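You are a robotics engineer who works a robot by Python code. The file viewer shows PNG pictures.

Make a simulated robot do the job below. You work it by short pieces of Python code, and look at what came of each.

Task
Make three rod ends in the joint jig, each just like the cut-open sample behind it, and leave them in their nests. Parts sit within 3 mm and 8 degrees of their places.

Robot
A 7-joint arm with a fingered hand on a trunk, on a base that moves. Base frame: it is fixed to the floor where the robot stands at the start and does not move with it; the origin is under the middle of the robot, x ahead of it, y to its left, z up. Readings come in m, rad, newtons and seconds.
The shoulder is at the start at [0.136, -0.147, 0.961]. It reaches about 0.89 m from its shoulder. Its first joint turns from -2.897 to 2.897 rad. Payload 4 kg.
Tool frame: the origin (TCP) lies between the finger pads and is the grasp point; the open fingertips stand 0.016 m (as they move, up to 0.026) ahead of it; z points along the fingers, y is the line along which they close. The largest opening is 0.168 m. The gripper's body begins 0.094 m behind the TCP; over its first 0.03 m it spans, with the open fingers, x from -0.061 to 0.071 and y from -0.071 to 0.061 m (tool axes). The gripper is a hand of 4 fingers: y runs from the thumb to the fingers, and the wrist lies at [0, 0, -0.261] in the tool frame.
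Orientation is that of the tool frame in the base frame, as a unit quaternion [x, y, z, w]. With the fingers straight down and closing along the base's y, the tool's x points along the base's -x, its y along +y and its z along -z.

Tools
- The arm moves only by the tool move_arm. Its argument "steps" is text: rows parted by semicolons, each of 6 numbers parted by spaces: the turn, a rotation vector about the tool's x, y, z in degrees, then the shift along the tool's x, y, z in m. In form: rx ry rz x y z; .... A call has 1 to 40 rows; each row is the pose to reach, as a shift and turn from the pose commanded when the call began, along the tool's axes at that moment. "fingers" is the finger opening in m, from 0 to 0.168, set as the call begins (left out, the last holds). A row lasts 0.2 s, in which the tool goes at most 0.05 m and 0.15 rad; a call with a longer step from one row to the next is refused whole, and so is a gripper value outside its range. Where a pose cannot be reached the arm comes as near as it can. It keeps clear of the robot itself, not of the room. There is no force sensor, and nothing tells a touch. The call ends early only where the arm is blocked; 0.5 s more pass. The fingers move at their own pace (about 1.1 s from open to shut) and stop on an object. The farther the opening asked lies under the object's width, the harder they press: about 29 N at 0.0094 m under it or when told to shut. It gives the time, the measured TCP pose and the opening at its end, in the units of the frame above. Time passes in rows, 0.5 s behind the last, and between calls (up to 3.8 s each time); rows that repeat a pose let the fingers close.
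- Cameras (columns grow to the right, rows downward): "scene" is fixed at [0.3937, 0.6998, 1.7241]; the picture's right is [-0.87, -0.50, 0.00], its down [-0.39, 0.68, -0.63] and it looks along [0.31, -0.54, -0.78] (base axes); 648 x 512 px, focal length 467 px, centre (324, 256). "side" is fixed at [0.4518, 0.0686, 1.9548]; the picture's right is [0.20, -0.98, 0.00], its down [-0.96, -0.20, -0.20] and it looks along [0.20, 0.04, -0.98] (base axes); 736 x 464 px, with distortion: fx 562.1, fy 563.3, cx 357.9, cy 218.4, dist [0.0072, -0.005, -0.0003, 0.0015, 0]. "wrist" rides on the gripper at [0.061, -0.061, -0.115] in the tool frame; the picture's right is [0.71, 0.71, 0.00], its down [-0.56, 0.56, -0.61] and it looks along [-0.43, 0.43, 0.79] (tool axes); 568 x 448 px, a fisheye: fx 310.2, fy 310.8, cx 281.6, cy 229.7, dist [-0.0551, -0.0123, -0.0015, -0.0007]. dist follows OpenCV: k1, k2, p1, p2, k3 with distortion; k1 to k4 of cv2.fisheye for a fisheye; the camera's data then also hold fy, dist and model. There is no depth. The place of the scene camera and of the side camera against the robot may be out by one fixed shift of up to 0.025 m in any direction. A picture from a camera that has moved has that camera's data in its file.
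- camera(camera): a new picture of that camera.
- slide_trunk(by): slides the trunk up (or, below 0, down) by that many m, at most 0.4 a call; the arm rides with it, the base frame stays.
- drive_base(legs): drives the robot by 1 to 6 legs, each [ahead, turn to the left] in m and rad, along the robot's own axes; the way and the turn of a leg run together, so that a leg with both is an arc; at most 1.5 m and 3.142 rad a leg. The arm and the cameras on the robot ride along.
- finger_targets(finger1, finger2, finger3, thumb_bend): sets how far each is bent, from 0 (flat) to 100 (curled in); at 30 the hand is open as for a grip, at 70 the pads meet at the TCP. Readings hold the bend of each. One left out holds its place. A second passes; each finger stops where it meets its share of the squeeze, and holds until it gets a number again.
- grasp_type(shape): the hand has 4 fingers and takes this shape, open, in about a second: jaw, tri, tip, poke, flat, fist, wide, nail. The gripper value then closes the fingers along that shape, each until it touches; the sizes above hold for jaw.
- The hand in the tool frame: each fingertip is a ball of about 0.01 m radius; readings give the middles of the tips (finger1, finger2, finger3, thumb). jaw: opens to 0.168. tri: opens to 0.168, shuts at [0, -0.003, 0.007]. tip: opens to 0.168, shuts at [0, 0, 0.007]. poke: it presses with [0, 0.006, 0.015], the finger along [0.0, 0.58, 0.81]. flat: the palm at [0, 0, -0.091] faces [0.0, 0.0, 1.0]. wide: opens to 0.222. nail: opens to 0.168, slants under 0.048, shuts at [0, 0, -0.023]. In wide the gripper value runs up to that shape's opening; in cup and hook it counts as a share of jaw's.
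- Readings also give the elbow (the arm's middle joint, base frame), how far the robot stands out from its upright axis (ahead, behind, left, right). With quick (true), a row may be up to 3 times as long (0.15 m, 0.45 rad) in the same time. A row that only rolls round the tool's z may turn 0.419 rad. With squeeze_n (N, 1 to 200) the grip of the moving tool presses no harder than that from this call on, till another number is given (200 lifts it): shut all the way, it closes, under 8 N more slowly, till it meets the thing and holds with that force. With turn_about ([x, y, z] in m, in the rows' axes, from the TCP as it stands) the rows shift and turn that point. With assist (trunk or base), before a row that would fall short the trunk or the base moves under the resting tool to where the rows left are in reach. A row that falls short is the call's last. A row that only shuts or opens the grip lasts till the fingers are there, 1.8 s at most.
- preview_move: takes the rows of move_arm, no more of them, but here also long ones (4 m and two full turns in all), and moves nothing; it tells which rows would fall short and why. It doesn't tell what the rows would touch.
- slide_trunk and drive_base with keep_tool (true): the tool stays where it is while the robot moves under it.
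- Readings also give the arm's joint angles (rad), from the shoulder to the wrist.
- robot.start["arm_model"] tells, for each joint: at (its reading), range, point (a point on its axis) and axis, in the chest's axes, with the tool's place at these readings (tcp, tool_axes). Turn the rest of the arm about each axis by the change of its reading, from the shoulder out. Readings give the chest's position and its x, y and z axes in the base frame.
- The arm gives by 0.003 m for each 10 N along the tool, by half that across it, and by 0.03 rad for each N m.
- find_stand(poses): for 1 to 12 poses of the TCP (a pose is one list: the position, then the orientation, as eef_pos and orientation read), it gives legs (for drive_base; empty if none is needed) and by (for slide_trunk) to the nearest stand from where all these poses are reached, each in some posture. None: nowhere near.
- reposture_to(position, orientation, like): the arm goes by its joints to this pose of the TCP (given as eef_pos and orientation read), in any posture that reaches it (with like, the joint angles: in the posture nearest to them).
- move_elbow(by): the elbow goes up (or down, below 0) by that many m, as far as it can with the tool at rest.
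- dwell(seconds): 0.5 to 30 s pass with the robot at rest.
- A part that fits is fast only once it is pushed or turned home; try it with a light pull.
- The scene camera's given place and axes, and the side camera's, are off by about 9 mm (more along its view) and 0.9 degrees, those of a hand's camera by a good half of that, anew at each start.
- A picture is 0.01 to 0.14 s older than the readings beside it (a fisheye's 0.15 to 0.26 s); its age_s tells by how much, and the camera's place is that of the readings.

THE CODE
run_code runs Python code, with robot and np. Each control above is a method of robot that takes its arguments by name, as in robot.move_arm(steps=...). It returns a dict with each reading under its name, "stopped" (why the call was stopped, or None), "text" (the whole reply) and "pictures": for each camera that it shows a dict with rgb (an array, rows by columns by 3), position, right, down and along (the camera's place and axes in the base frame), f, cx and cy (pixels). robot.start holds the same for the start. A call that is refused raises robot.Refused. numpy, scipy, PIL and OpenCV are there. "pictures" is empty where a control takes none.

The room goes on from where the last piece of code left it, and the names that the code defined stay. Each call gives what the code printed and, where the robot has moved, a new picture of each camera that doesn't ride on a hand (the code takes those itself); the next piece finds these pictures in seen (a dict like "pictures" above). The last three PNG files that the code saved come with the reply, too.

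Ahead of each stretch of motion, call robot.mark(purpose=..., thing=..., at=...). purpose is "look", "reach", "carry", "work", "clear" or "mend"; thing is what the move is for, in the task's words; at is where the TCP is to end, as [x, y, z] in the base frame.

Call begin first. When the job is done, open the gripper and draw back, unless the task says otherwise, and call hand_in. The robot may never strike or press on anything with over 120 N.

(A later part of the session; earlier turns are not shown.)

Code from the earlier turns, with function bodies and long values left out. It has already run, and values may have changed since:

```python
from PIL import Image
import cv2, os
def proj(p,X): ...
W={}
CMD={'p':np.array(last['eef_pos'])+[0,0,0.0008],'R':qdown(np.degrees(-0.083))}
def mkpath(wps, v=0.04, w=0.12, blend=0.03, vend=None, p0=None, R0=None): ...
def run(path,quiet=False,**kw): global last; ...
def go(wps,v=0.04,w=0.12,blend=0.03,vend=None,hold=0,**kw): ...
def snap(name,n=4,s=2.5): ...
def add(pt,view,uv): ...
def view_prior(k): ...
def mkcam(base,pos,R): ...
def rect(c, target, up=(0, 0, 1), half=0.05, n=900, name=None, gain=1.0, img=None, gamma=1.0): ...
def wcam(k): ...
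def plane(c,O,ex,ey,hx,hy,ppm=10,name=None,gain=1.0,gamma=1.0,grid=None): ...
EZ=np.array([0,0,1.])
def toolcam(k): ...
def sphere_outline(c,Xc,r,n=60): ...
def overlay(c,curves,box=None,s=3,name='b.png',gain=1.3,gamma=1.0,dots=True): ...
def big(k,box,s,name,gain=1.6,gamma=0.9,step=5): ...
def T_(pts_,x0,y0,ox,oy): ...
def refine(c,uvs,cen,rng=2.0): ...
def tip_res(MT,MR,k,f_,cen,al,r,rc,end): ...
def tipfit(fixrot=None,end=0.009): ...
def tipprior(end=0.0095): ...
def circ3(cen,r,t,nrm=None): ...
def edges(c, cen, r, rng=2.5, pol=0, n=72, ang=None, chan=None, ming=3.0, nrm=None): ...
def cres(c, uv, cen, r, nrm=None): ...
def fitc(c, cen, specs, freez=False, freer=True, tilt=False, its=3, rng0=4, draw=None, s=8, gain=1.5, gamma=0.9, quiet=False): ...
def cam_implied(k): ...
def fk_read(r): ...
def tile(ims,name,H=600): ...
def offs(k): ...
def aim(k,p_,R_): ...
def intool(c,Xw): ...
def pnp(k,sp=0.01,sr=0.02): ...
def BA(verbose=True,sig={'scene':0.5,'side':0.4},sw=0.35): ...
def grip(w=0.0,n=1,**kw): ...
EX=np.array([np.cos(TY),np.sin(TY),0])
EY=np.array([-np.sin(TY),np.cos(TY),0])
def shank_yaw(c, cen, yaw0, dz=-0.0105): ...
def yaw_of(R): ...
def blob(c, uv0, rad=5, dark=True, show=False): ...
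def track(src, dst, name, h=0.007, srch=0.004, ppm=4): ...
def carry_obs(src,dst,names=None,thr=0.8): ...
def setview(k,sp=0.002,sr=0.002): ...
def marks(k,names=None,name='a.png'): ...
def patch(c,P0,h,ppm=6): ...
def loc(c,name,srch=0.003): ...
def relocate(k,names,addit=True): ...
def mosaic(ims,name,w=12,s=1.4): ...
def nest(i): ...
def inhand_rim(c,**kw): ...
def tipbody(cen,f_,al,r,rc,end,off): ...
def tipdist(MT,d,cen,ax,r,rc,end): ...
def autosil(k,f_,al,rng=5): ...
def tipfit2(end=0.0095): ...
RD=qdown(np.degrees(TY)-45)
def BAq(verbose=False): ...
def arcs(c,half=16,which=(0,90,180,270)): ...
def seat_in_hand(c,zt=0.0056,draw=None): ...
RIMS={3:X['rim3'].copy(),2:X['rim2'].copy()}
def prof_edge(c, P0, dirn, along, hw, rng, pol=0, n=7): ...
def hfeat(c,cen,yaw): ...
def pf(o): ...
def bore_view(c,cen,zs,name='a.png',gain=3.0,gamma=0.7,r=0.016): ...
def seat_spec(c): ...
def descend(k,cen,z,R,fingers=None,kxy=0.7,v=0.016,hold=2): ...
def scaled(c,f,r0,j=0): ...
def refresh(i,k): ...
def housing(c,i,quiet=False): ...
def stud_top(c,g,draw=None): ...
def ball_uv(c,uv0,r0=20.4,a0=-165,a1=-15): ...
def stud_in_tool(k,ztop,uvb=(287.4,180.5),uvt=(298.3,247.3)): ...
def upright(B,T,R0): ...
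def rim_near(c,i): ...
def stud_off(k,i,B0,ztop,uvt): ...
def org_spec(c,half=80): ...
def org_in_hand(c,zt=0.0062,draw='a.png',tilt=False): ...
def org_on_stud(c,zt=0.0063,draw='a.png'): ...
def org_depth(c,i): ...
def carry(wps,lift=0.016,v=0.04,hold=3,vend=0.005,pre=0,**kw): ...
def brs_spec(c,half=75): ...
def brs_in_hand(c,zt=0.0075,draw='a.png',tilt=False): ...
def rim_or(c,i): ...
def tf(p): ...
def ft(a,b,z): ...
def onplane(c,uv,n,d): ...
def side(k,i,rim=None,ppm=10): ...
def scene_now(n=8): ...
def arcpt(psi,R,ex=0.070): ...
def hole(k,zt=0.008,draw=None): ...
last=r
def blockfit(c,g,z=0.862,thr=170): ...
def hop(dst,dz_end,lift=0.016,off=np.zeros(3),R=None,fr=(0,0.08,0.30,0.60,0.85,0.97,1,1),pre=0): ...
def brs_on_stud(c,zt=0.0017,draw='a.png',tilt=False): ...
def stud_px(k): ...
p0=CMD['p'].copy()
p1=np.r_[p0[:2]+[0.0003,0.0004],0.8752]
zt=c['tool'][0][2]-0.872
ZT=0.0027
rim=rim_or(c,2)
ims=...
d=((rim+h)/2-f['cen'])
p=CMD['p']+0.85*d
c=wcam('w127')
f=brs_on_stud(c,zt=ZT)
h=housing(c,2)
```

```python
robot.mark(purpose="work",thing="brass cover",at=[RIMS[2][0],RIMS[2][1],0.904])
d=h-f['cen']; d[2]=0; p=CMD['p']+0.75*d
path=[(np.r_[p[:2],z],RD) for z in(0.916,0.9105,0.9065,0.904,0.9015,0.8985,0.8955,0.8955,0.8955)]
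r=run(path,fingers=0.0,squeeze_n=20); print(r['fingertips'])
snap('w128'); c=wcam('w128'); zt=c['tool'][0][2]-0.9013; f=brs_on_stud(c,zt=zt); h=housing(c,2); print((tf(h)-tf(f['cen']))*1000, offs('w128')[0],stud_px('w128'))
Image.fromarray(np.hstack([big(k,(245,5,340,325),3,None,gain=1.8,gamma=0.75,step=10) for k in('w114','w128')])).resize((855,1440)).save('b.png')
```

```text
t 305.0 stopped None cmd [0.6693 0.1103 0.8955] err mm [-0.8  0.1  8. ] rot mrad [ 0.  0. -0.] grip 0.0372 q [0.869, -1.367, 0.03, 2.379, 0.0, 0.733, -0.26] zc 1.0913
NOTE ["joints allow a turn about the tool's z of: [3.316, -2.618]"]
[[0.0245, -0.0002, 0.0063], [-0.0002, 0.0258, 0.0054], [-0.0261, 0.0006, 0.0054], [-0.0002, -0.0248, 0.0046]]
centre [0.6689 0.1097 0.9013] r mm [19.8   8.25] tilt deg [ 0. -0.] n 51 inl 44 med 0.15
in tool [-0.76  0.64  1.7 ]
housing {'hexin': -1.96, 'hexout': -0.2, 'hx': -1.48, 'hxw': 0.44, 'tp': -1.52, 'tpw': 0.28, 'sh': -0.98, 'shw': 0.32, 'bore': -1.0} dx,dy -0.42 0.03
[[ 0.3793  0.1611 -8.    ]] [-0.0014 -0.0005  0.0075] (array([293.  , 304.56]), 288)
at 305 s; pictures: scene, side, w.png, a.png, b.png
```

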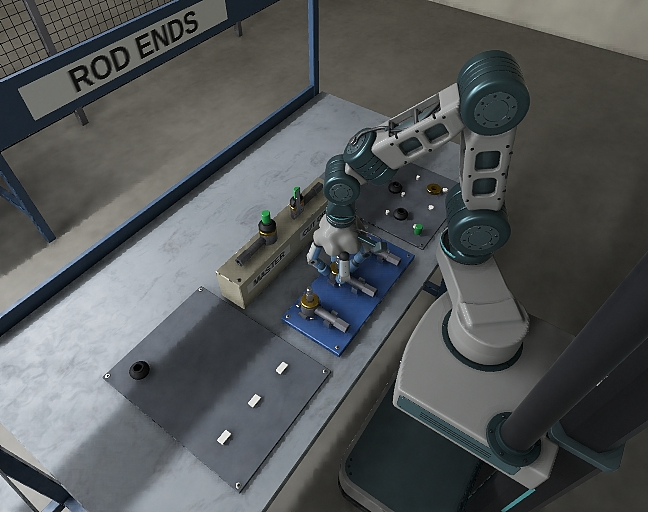

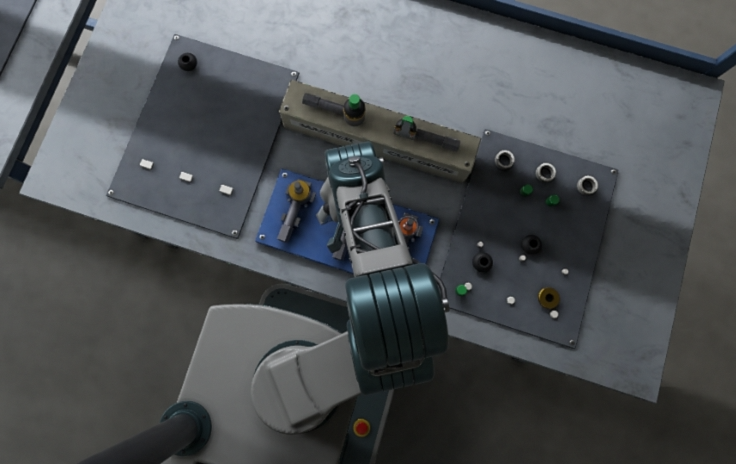

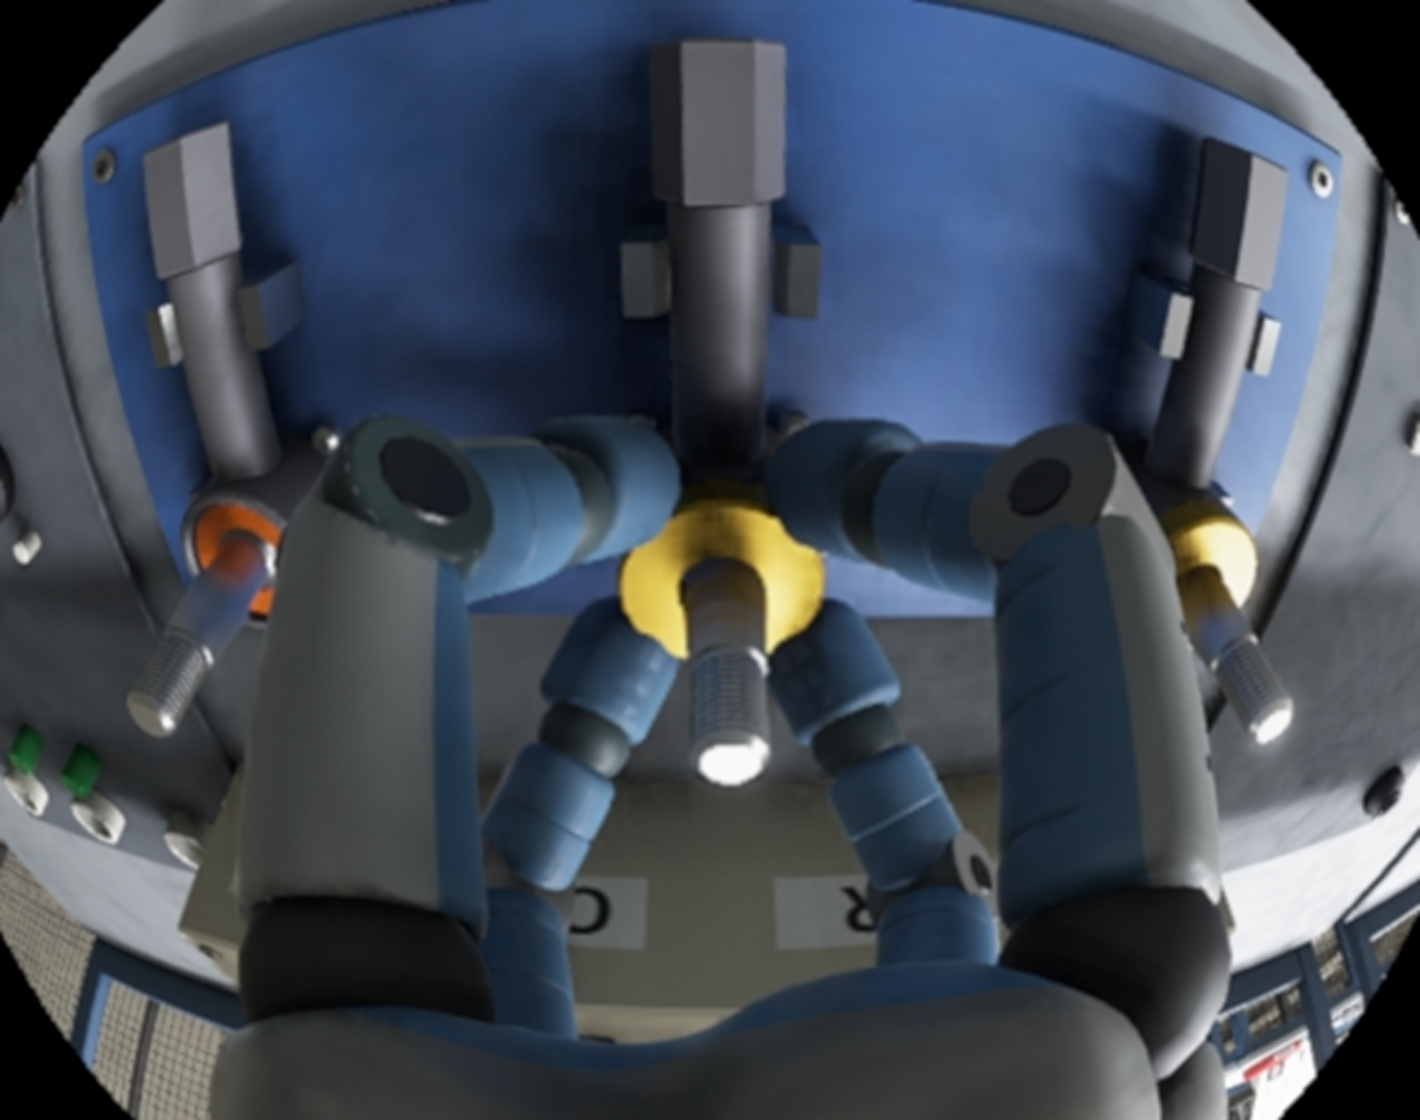

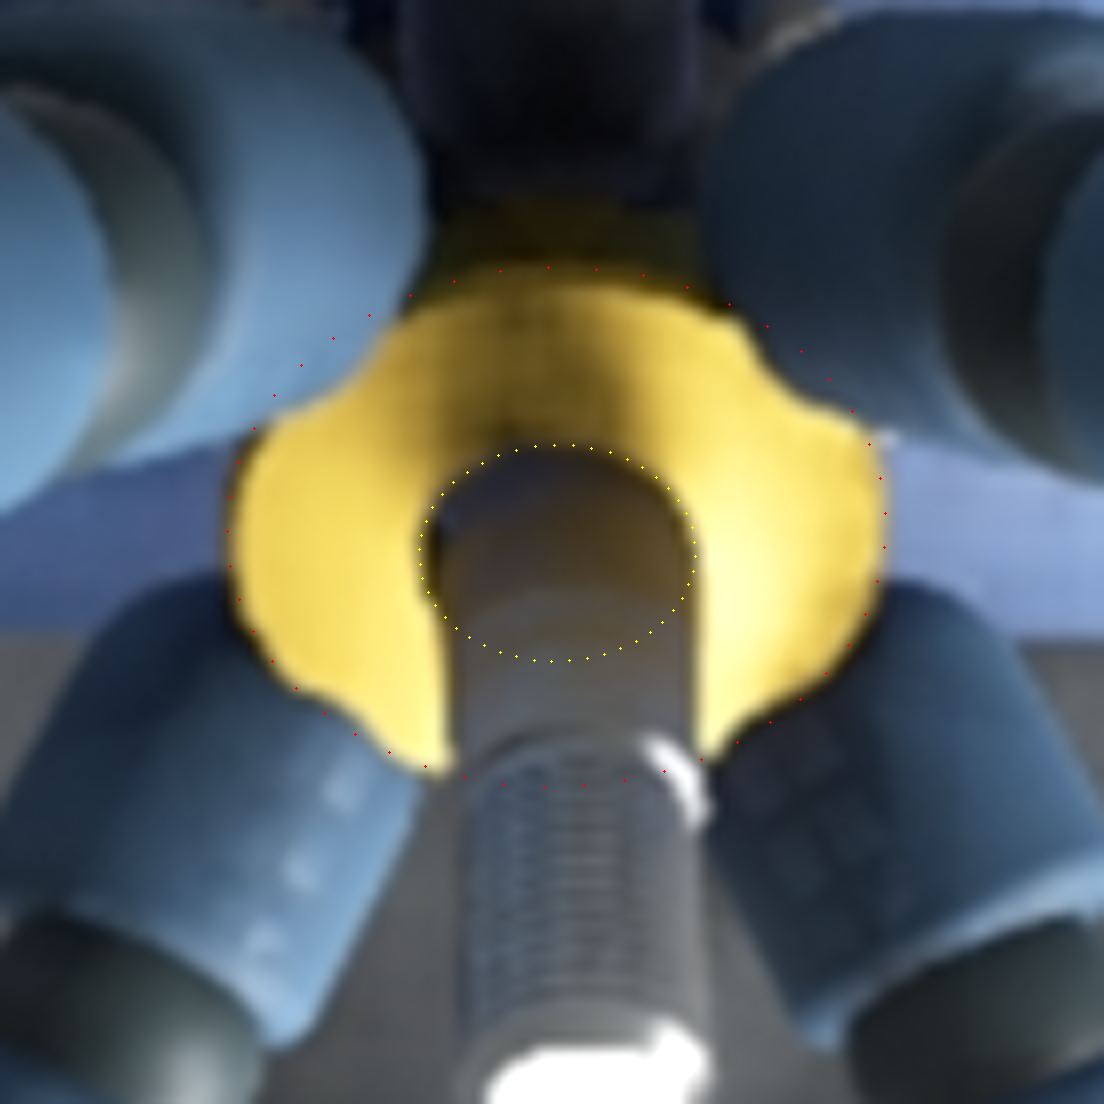

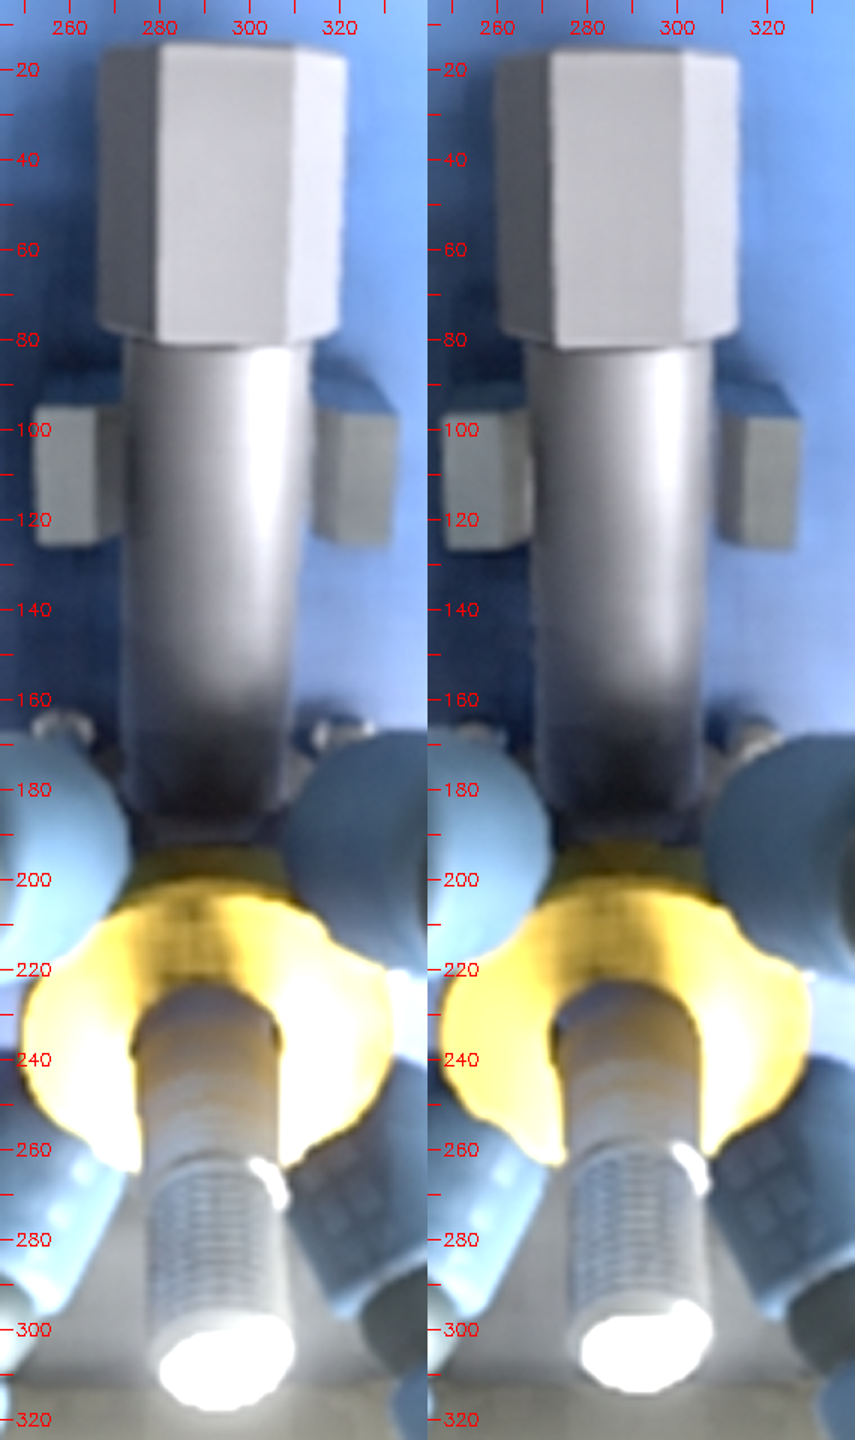

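```python
def pulltest(p,k0,k1,zg=0.9066,zp=0.9108):
    run([(np.r_[p[:2],z],RD) for z in(0.900,0.9025,0.9045,zg,zg)],fingers=0.046,squeeze_n=10)
    r=run([(np.r_[p[:2],zg],RD)]*3,fingers=0.0,squeeze_n=10); print(r['fingertips'])
    snap(k0)
    r=run([(np.r_[p[:2],z],RD) for z in((zg+zp)/2,zp,zp,zp)]); print(r['fingertips'])
    snap(k1)
    for k in(k0,k1):
        c=wcam(k); f=brs_on_stud(c,zt=0.005,draw=None); print(k,c['tool'][0],stud_px(k))
    Image.fromarray(np.hstack([big(k,(245,5,340,325),3,None,gain=1.8,gamma=0.75,step=10) for k in(k0,k1)])).resize((855,1440)).save('a.png')
pulltest(p,'w129','w130')
```

```text
t 306.5 stopped None cmd [0.6693 0.1103 0.9066] err mm [1.2 0.7 1.6] rot mrad [ 3.  1. -0.] grip 0.0462 q [0.866, -1.365, 0.016, 2.374, -0.002, 0.752, -0.258] zc 1.0919
NOTE ["joints allow a turn about the tool's z of: [3.316, -2.618]"]
t 308.1 stopped None cmd [0.6693 0.1103 0.9066] err mm [1.2 0.8 1.3] rot mrad [ 0.  0. -0.] grip 0.0361 q [0.866, -1.365, 0.016, 2.375, 0.0, 0.75, -0.258] zc 1.0919
NOTE ["joints allow a turn about the tool's z of: [3.316, -2.618]"]
[[0.0256, 0.0008, 0.0058], [0.0008, 0.025, 0.0071], [-0.0272, -0.0008, 0.0067], [0.0001, -0.0287, 0.006]]
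t 309.1 stopped None cmd [0.6693 0.1103 0.9108] err mm [ 0.3  0.7 -1. ] rot mrad [ 0.  0. -0.] grip 0.0369 q [0.866, -1.37, 0.002, 2.375, 0.002, 0.764, -0.255] zc 1.0918
NOTE ["joints allow a turn about the tool's z of: [3.316, -2.618]"]
[[0.0256, 0.0008, 0.0058], [0.0002, 0.0249, 0.0057], [-0.0272, -0.0008, 0.0067], [0.0001, -0.0287, 0.006]]
centre [0.6696 0.1094 0.9021] r mm [19.8   8.25] tilt deg [-0. -0.] n 50 inl 41 med 0.17
in tool [-0.87 -1.28  5.  ]
w129 [0.6701 0.1109 0.9071] (array([289.12, 295.42]), 285)
centre [0.6679 0.1088 0.9048] r mm [19.8   8.25] tilt deg [-0. -0.] n 50 inl 41 med 0.22
in tool [-0.38 -1.81  5.  ]
w130 [0.6691 0.1102 0.9098] (array([289.72, 291.33]), 318)
at 309 s; pictures: scene, side, w.png, a.png
```

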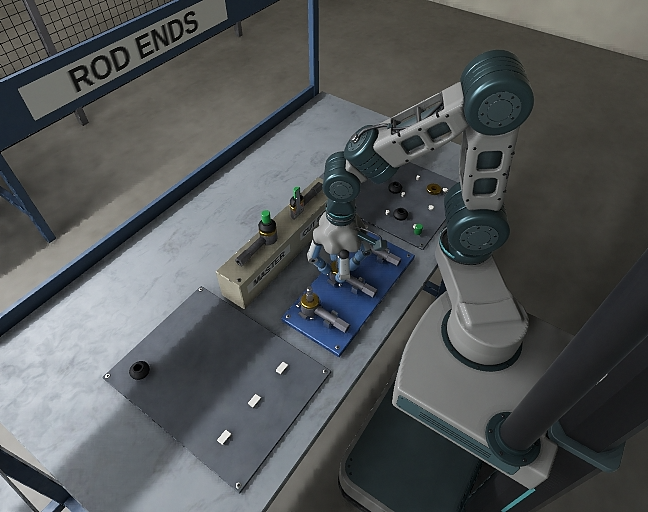

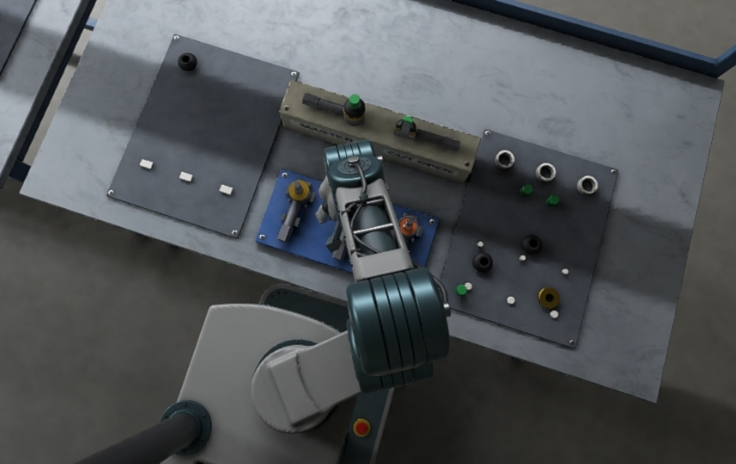

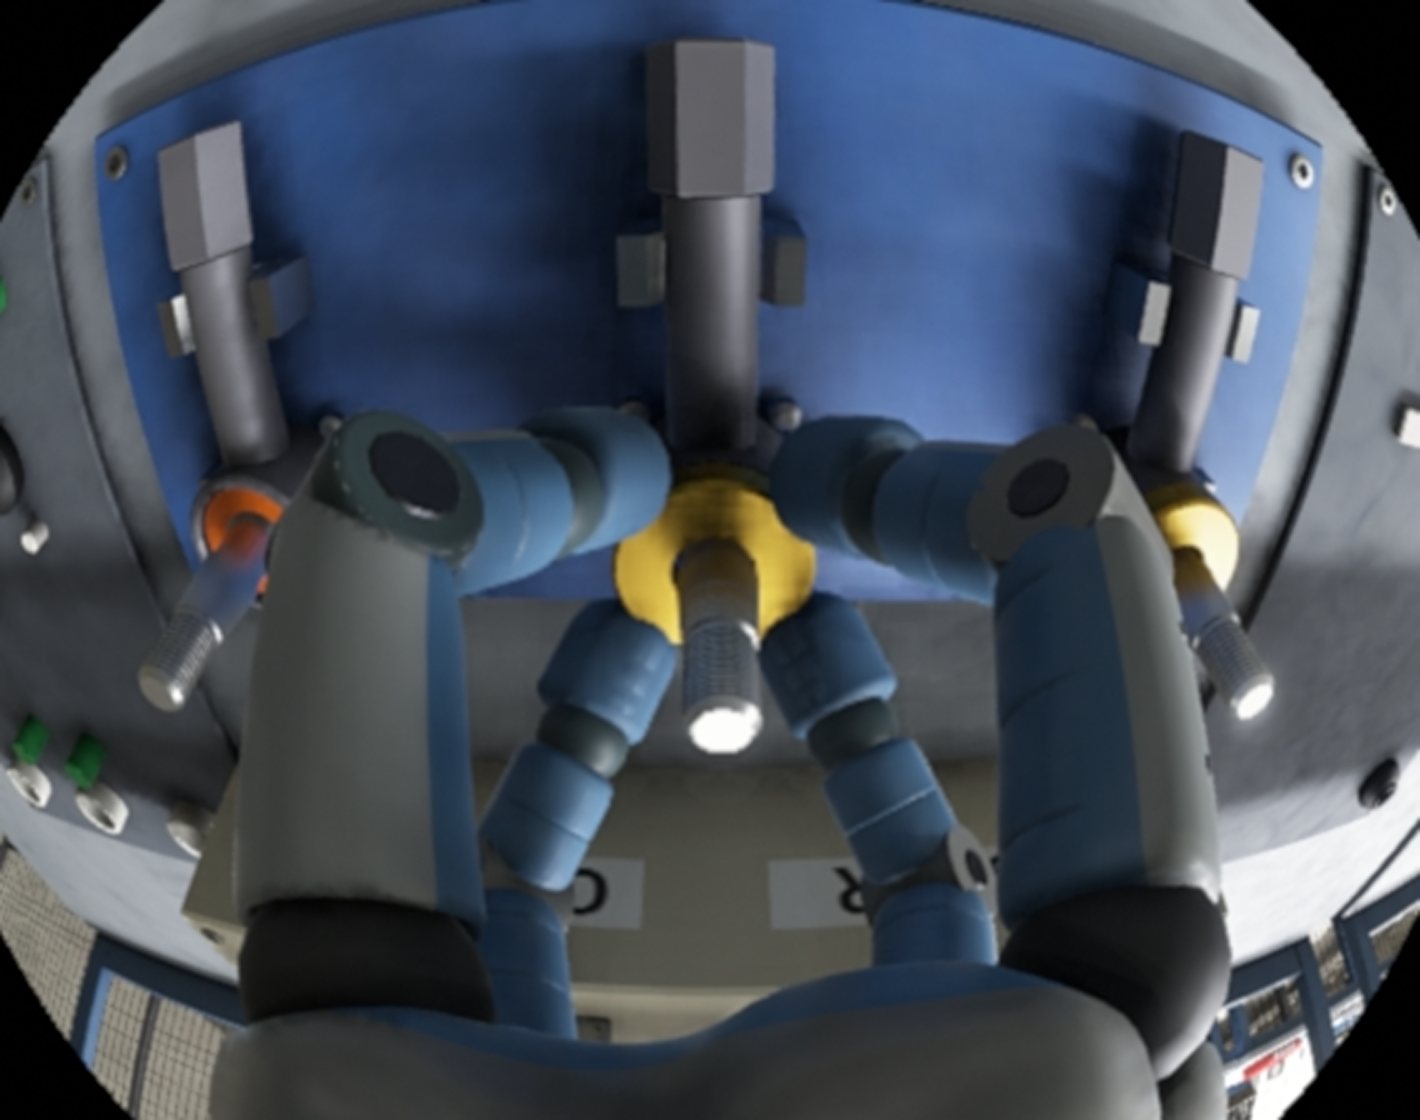

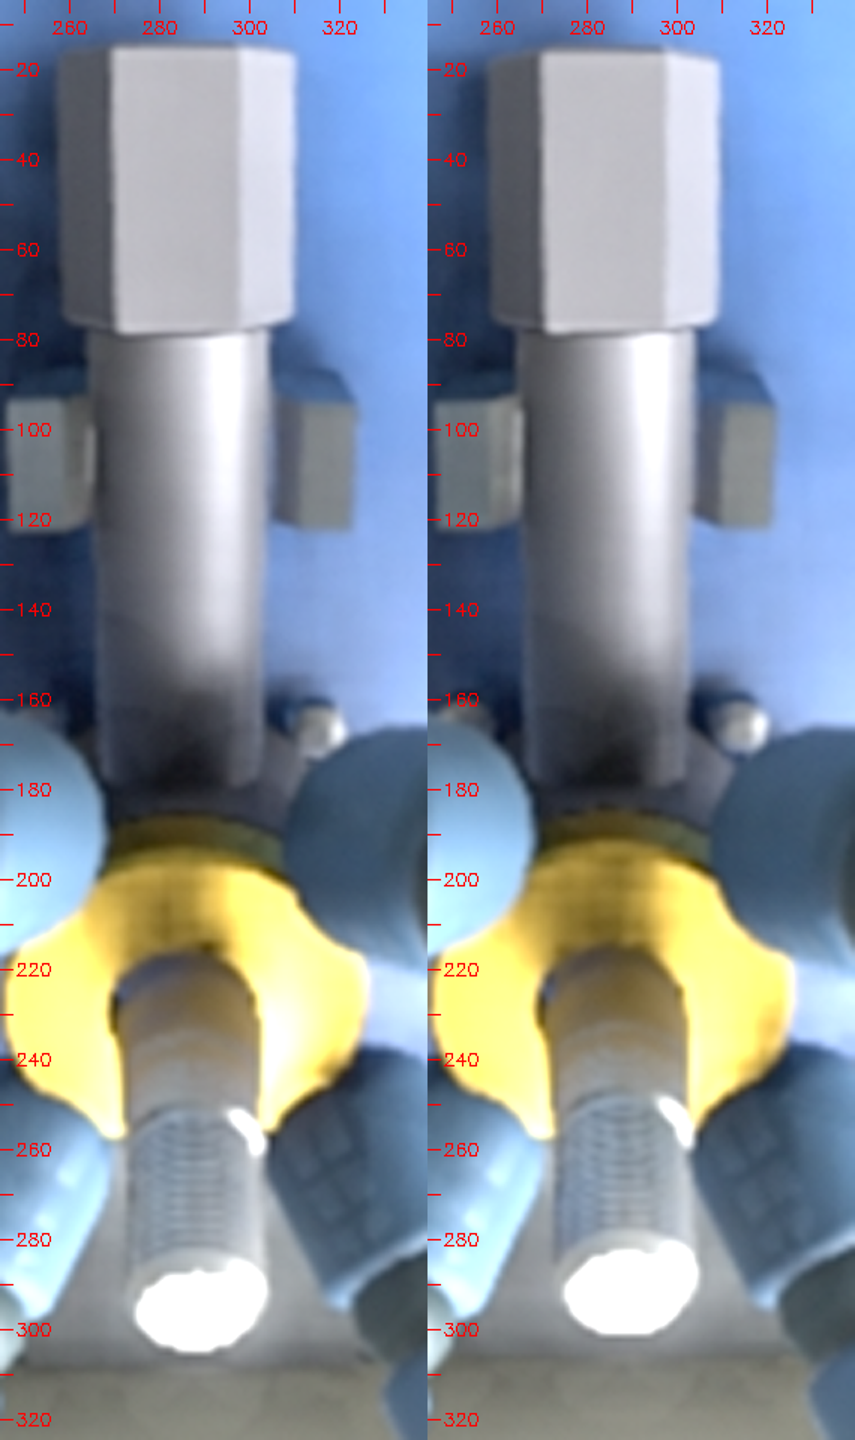

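```python
def shift(k0,k1,box,ch=None):
    x0,y0,x1,y1=box; f_=lambda k:np.log(W[k]['rgbf'].astype(np.float32)+8)
    A=f_(k0); B=f_(k1); best=None
    from scipy.ndimage import shift as ndshift, gaussian_filter
    def g(im): im=gaussian_filter(im,(0.6,0.6,0)); return im-gaussian_filter(im,(3,3,0))
    m=10; a=g(A[y0-m:y1+m,x0-m:x1+m])[m:-m,m:-m]; b=g(B[y0-m:y1+m,x0-m:x1+m])
    def cost(s):
        bb=ndshift(b,(-s[1],-s[0],0),order=1)[m:-m,m:-m]; return 1-(a*bb).sum()/np.sqrt((a*a).sum()*(bb*bb).sum())
    g0=min(((cost((i,j)),i,j) for i in range(-4,5) for j in range(-7,8)))
    from scipy.optimize import minimize
    so=minimize(cost,[g0[1]+0.2,g0[2]+0.2],method='Nelder-Mead',options=dict(xatol=0.02,fatol=1e-5,initial_simplex=np.array([[0,0],[.5,0],[0,.5]])+[g0[1]+0.1,g0[2]+0.1])); return so.x.round(2),round(1-so.fun,2)
def report(k0,k1,ox=0):
    for nm,bx in dict(hexend=(270,12,315,24),hexin=(268,72,312,84),cradleR=(311,90,332,128),pinR=(312,158,328,170),junction=(274,172,304,184),coverlow=(276,184,304,192),hole=(274,212,306,224),step=(276,246,308,262),jigedge=(200,232,235,250),nest3=(80,190,105,225)).items():
        print(nm,shift(k0,k1,(bx[0]+ox,bx[1],bx[2]+ox,bx[3])),end='; ')
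    print()
report('w119','w120'); report('w129','w130',-4)
Image.fromarray(np.vstack([np.hstack([big(k,(258+o,160,322+o,225),10,None,gain=3,gamma=0.6) for k in ks]) for ks,o in((('w119','w120'),0),(('w129','w130'),-4))])).save('a.png')
```

```text
hexend (array([0.19, 0.23]), np.float64(0.99)); hexin (array([ 0.03, -0.4 ]), np.float64(0.95)); cradleR (array([-1.26, -0.75]), np.float64(0.9)); pinR (array([-1.78, -0.73]), np.float64(0.72)); junction (array([-0.4 , -1.05]), np.float64(0.93)); coverlow (array([ 0.41, -1.23]), np.float64(0.75)); hole (array([ 0.57, -0.85]), np.float64(0.91)); step (array([ 1.26, -2.05]), np.float64(0.92)); jigedge (array([ 1.  , -0.65]), np.float64(0.87)); nest3 (array([ 1.72, -2.79]), np.float64(0.96)); 
hexend (array([0.18, 1.11]), np.float64(0.97)); hexin (array([ 0.07, -0.  ]), np.float64(0.96)); cradleR (array([-1.39, -0.15]), np.float64(0.97)); pinR (array([-1.19, -1.  ]), np.float64(0.93)); junction (array([-0.72, -0.52]), np.float64(0.95)); coverlow (array([-0.46, -1.  ]), np.float64(0.86)); hole (array([ 0.13, -0.66]), np.float64(0.82)); step (array([ 0.23, -2.63]), np.float64(0.97)); jigedge (array([ 1.12, -0.69]), np.float64(0.87)); nest3 (array([ 2.76, -1.44]), np.float64(0.93));
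at 309 s; pictures: a.png
```

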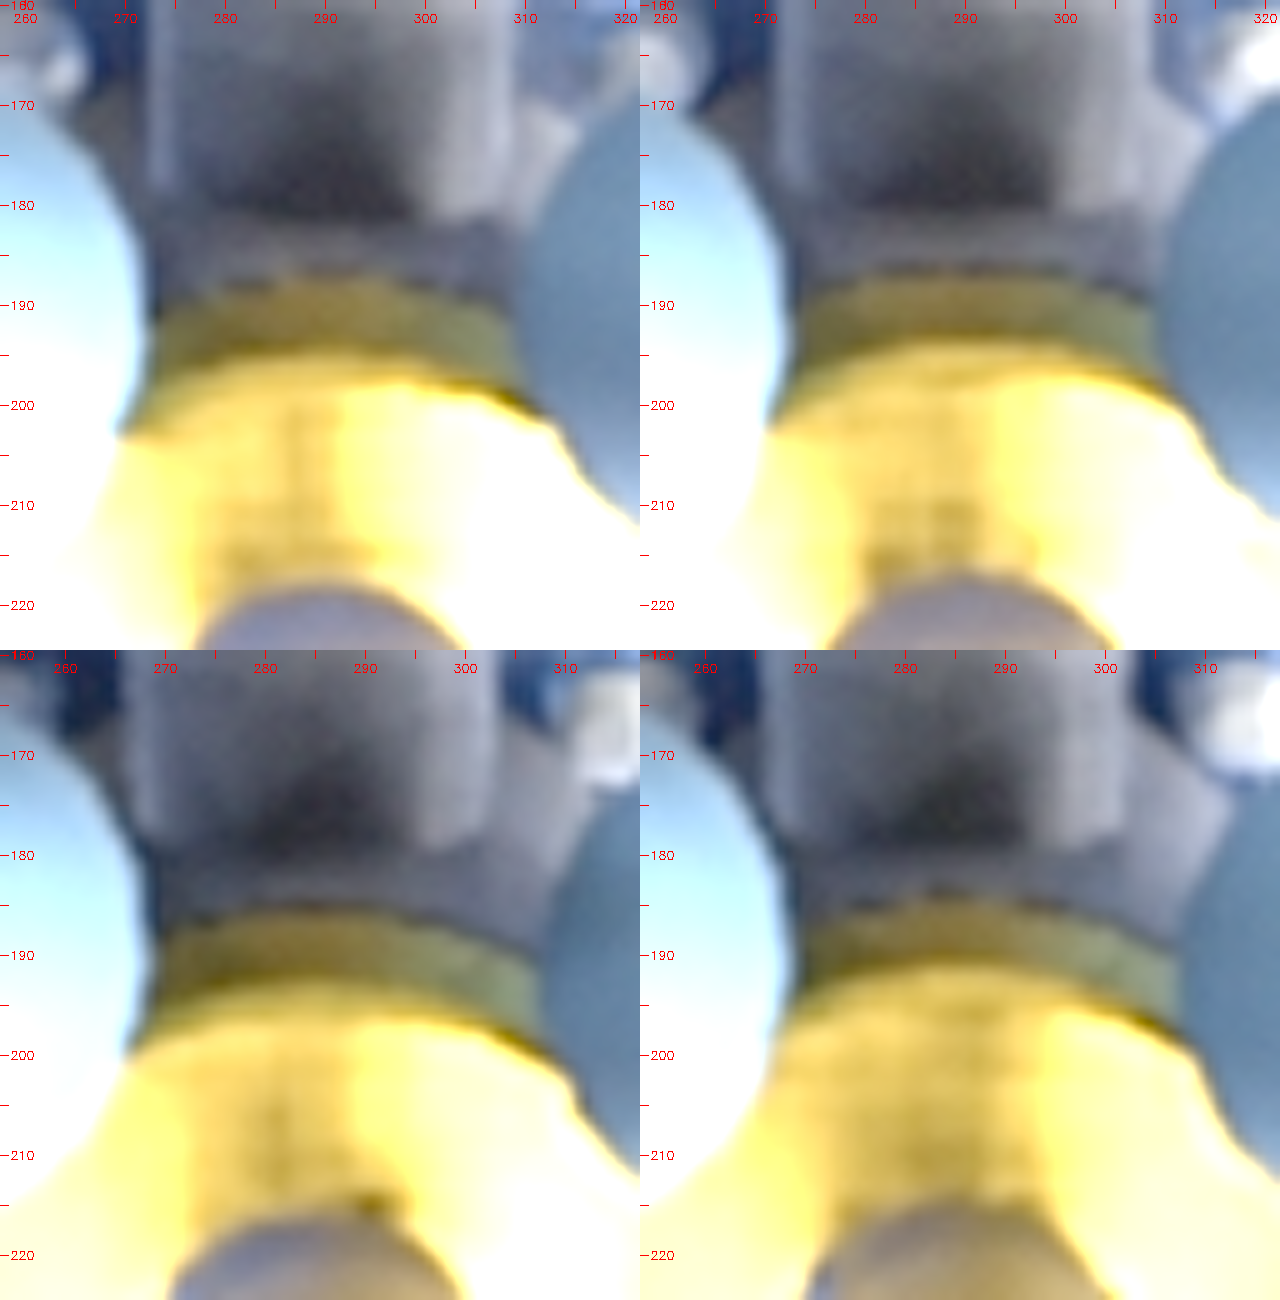

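```python
r=run([(np.r_[p[:2],z],RD) for z in(0.9128,0.9138,0.9138)]); print(r['fingertips'])
snap('w131'); print(wcam('w131')['tool'][0],stud_px('w131'))
report('w129','w131',-4)
Image.fromarray(np.hstack([big(k,(254,160,318,310),9,None,gain=3,gamma=0.6) for k in ('w129','w130','w131')])).save('a.png')
```

```text
t 310.1 stopped None cmd [0.6693 0.1103 0.9138] err mm [ 0.4  0.8 -2.7] rot mrad [ 1. -3. -0.] grip 0.0369 q [0.866, -1.37, -0.003, 2.374, 0.0, 0.77, -0.255] zc 1.0919
NOTE ["joints allow a turn about the tool's z of: [3.316, -2.618]"]
[[0.0256, 0.0008, 0.0058], [0.0002, 0.0249, 0.0057], [-0.0272, -0.0008, 0.0067], [0.0001, -0.0287, 0.006]]
[0.6694 0.1115 0.9116] (array([289.37, 291.35]), 309)
hexend (array([0.39, 1.15]), np.float64(0.97)); hexin (array([ 0.2 , -0.12]), np.float64(0.96)); cradleR (array([-1.46, -1.88]), np.float64(0.91)); pinR (array([-1.73, -2.98]), np.float64(0.82)); junction (array([-0.82, -0.63]), np.float64(0.95)); coverlow (array([-0.39, -1.12]), np.float64(0.85)); hole (array([-0.24, -0.77]), np.float64(0.79)); step (array([ 0.09, -2.7 ]), np.float64(0.96)); jigedge (array([ 1. , -0.7]), np.float64(0.75)); nest3 (array([ 3.93, -3.8 ]), np.float64(0.92));
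at 310 s; pictures: scene, side, w.png, a.png
```

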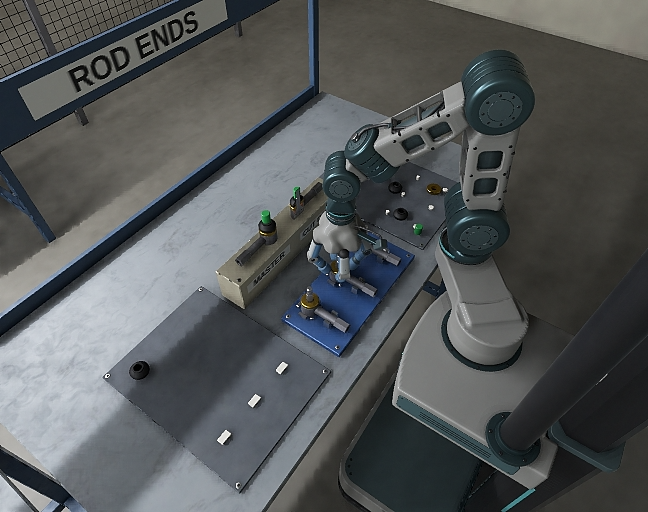

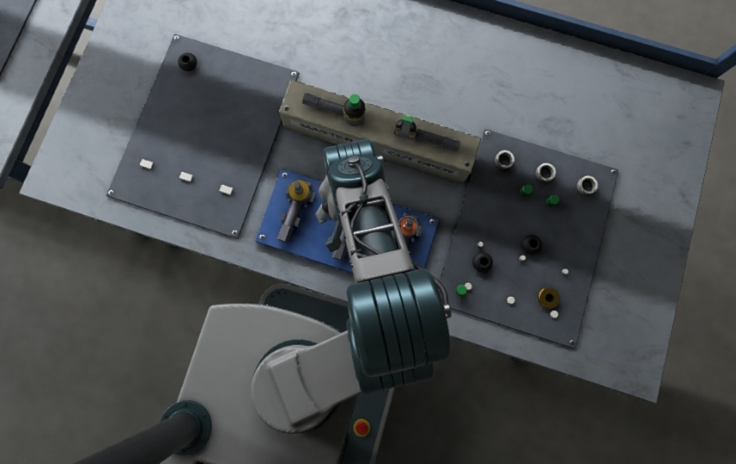

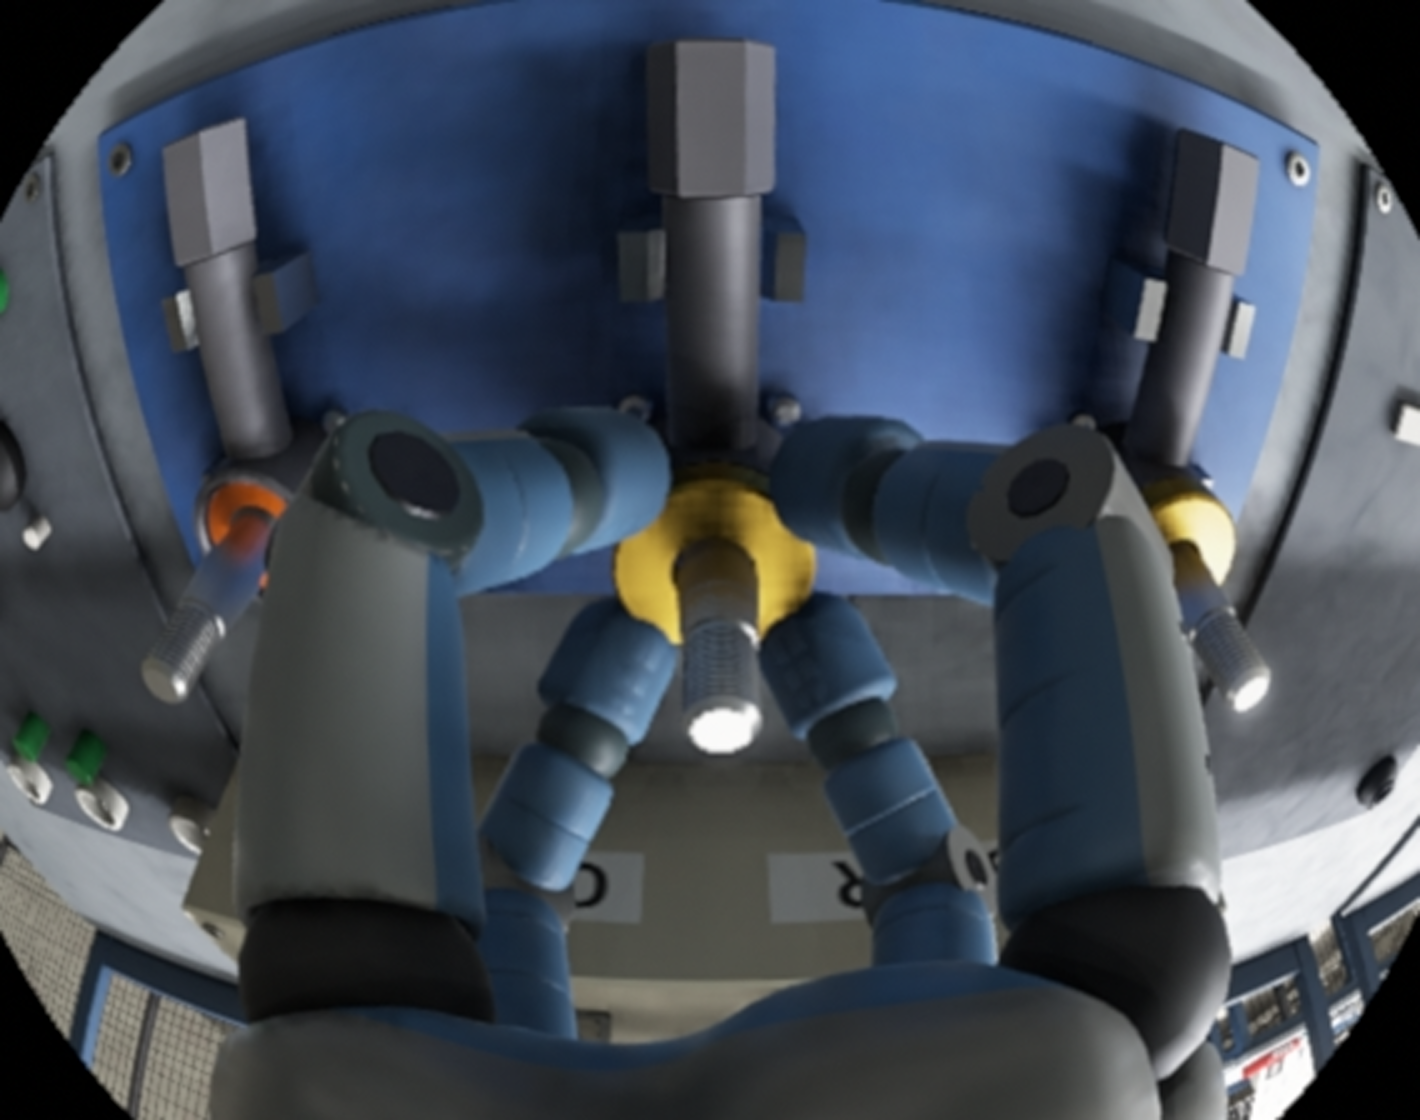

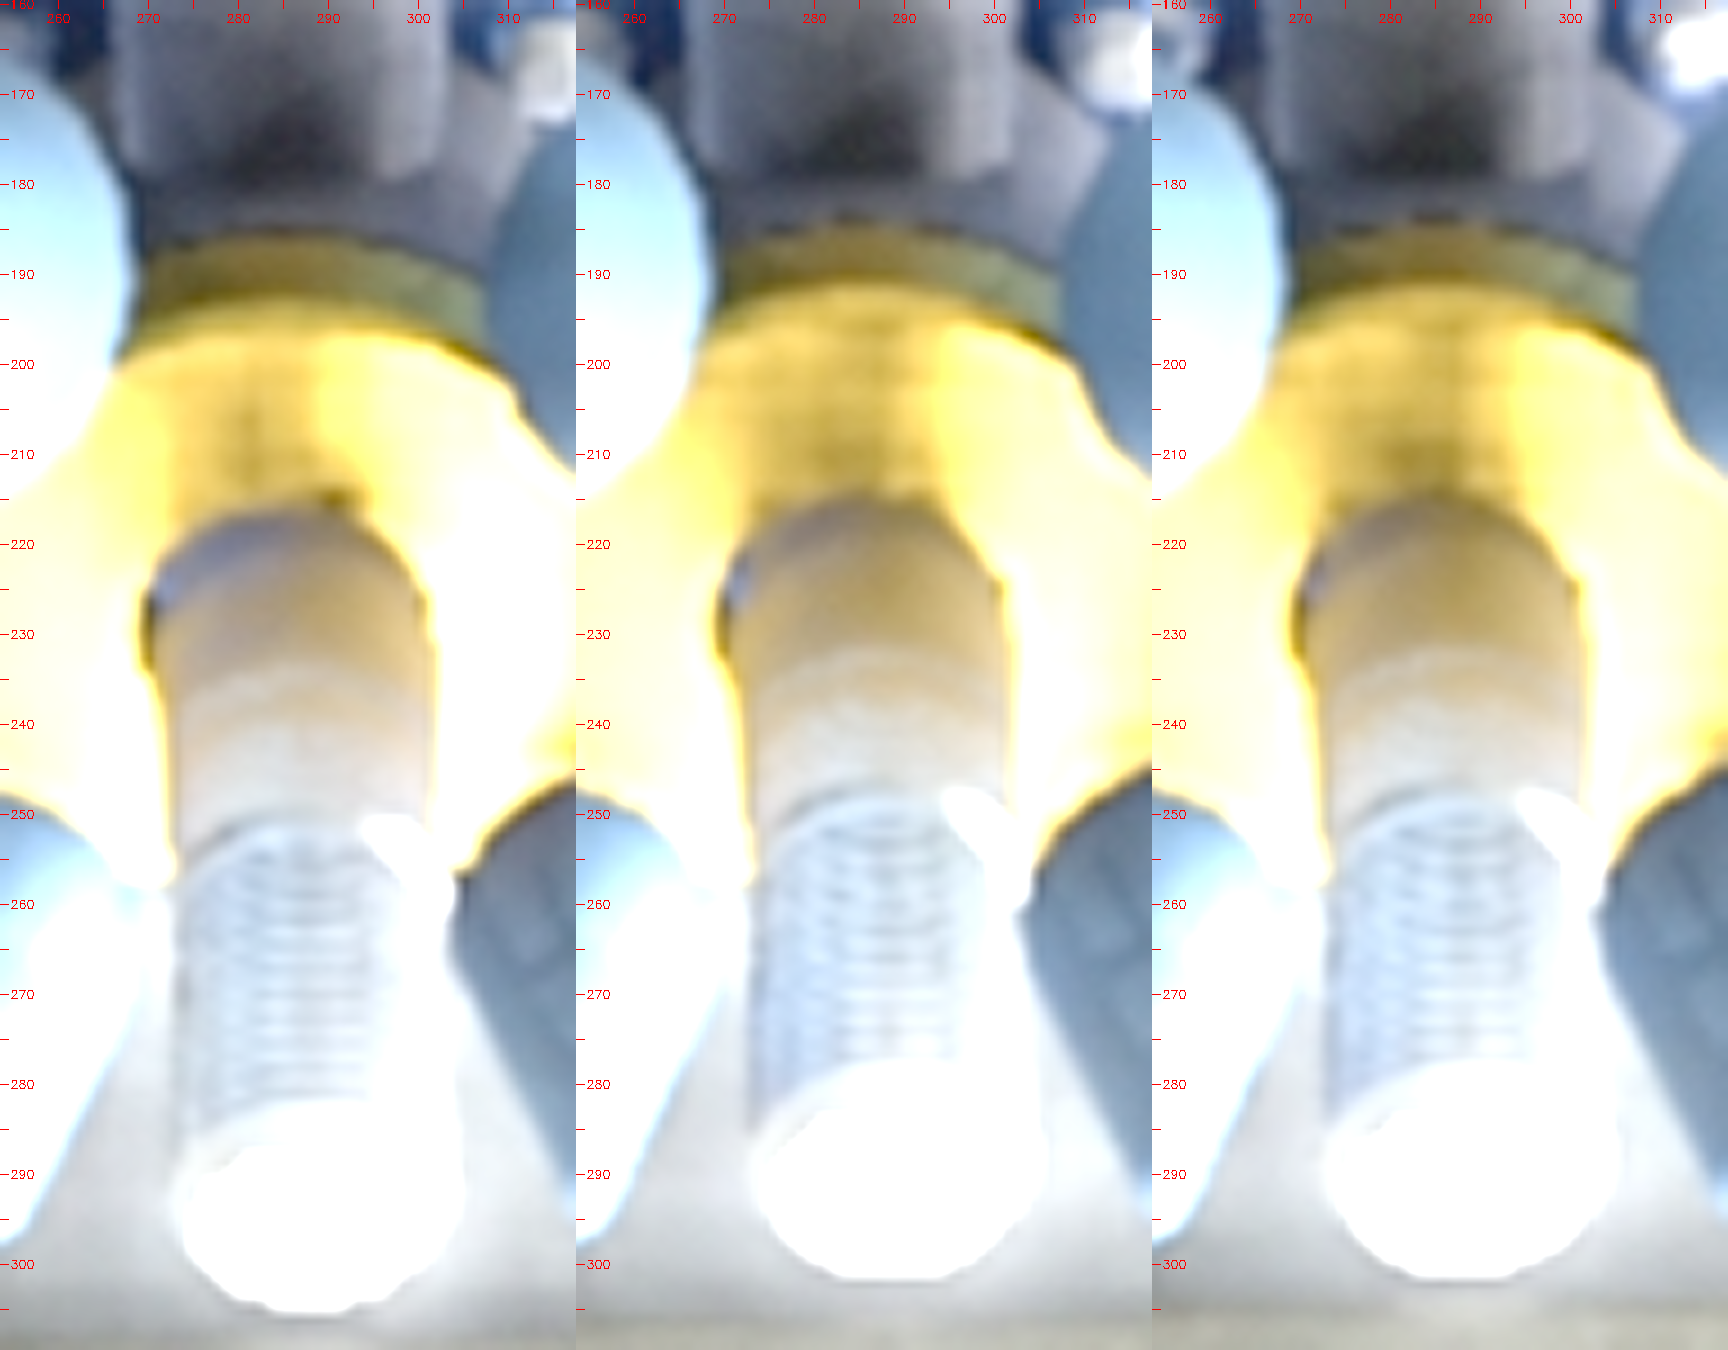

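```python
r=run([(np.r_[p[:2],z],RD) for z in(0.910,0.9068,0.9052)])
robot.mark(purpose="clear",thing="brass cover",at=[p[0],p[1],0.970])
path=[(CMD['p'],RD)]*2+mkpath([(np.r_[p[:2],0.970],RD)],v=0.025,vend=0.02)
run(path,fingers=0.052,squeeze_n=7)
snap('w132'); c=wcam('w132'); h=housing(c,2)
col=np.array([0.818,-0.3345,0.8675])
cand=[]
for k in W:
    try:
        c=wcam(k); q=proj(c,col)[0]; dist=np.linalg.norm(c['position']-col)
        if 60<q[0]<510 and 20<q[1]<400 and dist<0.33 and (col-c['position'])@c['along']>0 and W[k]['r']['t']>60: cand.append((k,W[k]['r']['t'],round(dist,3),q.round()))
    except Exception as e: pass
print(cand)
tiles=[]
for k,_,_,_ in cand[-12:]:
    im=plane(wcam(k),col,-EY,EX,0.03,0.03,ppm=6,gain=1.0,grid=0.01); cv2.putText(im,k,(250,350),0,0.7,(255,255,0),2); tiles.append(im)
while len(tiles)%4: tiles.append(np.zeros_like(tiles[0]))
Image.fromarray(np.vstack([np.hstack(tiles[i:i+4]) for i in range(0,len(tiles),4)])).save('a.png')
```

```text
t 311.3 stopped None cmd [0.6693 0.1103 0.9052] err mm [-0.9  0.2  0.6] rot mrad [ 0.  0. -0.] grip 0.0366 q [0.866, -1.363, 0.014, 2.381, -0.002, 0.747, -0.258] zc 1.0919
NOTE ["joints allow a turn about the tool's z of: [3.316, -2.618]"]
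t 313.5 stopped None cmd [0.6693 0.1103 0.97  ] err mm [-2.8 -0.2  0.7] rot mrad [ 0.  0. -0.] grip 0.0524 q [0.859, -1.36, -0.147, 2.285, -0.002, 1.004, -0.257] zc 1.0919
NOTE ["joints allow a turn about the tool's z of: [3.316, -2.618]"]
housing {'hexin': -1.32, 'hexout': -0.88, 'hx': -1.44, 'hxw': 1.48, 'tp': -1.46, 'tpw': 0.72, 'sh': -1.44, 'shw': 1.4, 'bore': -0.96} dx,dy -0.44 -0.29
[('w28', 69.7, np.float64(0.313), array([127., 308.])), ('w29', 71.4, np.float64(0.293), array([115., 344.])), ('w30', 72.6, np.float64(0.293), array([116., 343.])), ('w34', 83.5, np.float64(0.234), array([290., 284.])), ('w35', 85.1, np.float64(0.209), array([297., 323.])), ('w36', 85.9, np.float64(0.209), array([297., 323.])), ('w40', 96.0, np.float64(0.281), array([ 87., 169.])), ('w41', 97.5, np.float64(0.252), array([ 66., 189.])), ('w42', 99.3, np.float64(0.252), array([ 66., 190.])), ('w43', 101.2, np.float64(0.282), array([ 88., 166.])), ('w47', 114.6, np.float64(0.24), array([173., 158.])), ('w48', 116.3, np.float64(0.208), array([159., 184.])), ('w49', 118.0, np.float64(0.208), array([159., 184.])), ('w50', 119.6, np.float64(0.242), array([175., 156.])), ('w54', 131.3, np.float64(0.224), array([287., 158.])), ('w55', 133.0, np.float64(0.191), array([288., 180.])), ('w56', 134.6, np.float64(0.191), array([288., 181.]))]
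at 314 s; pictures: scene, side, w.png, a.png
```

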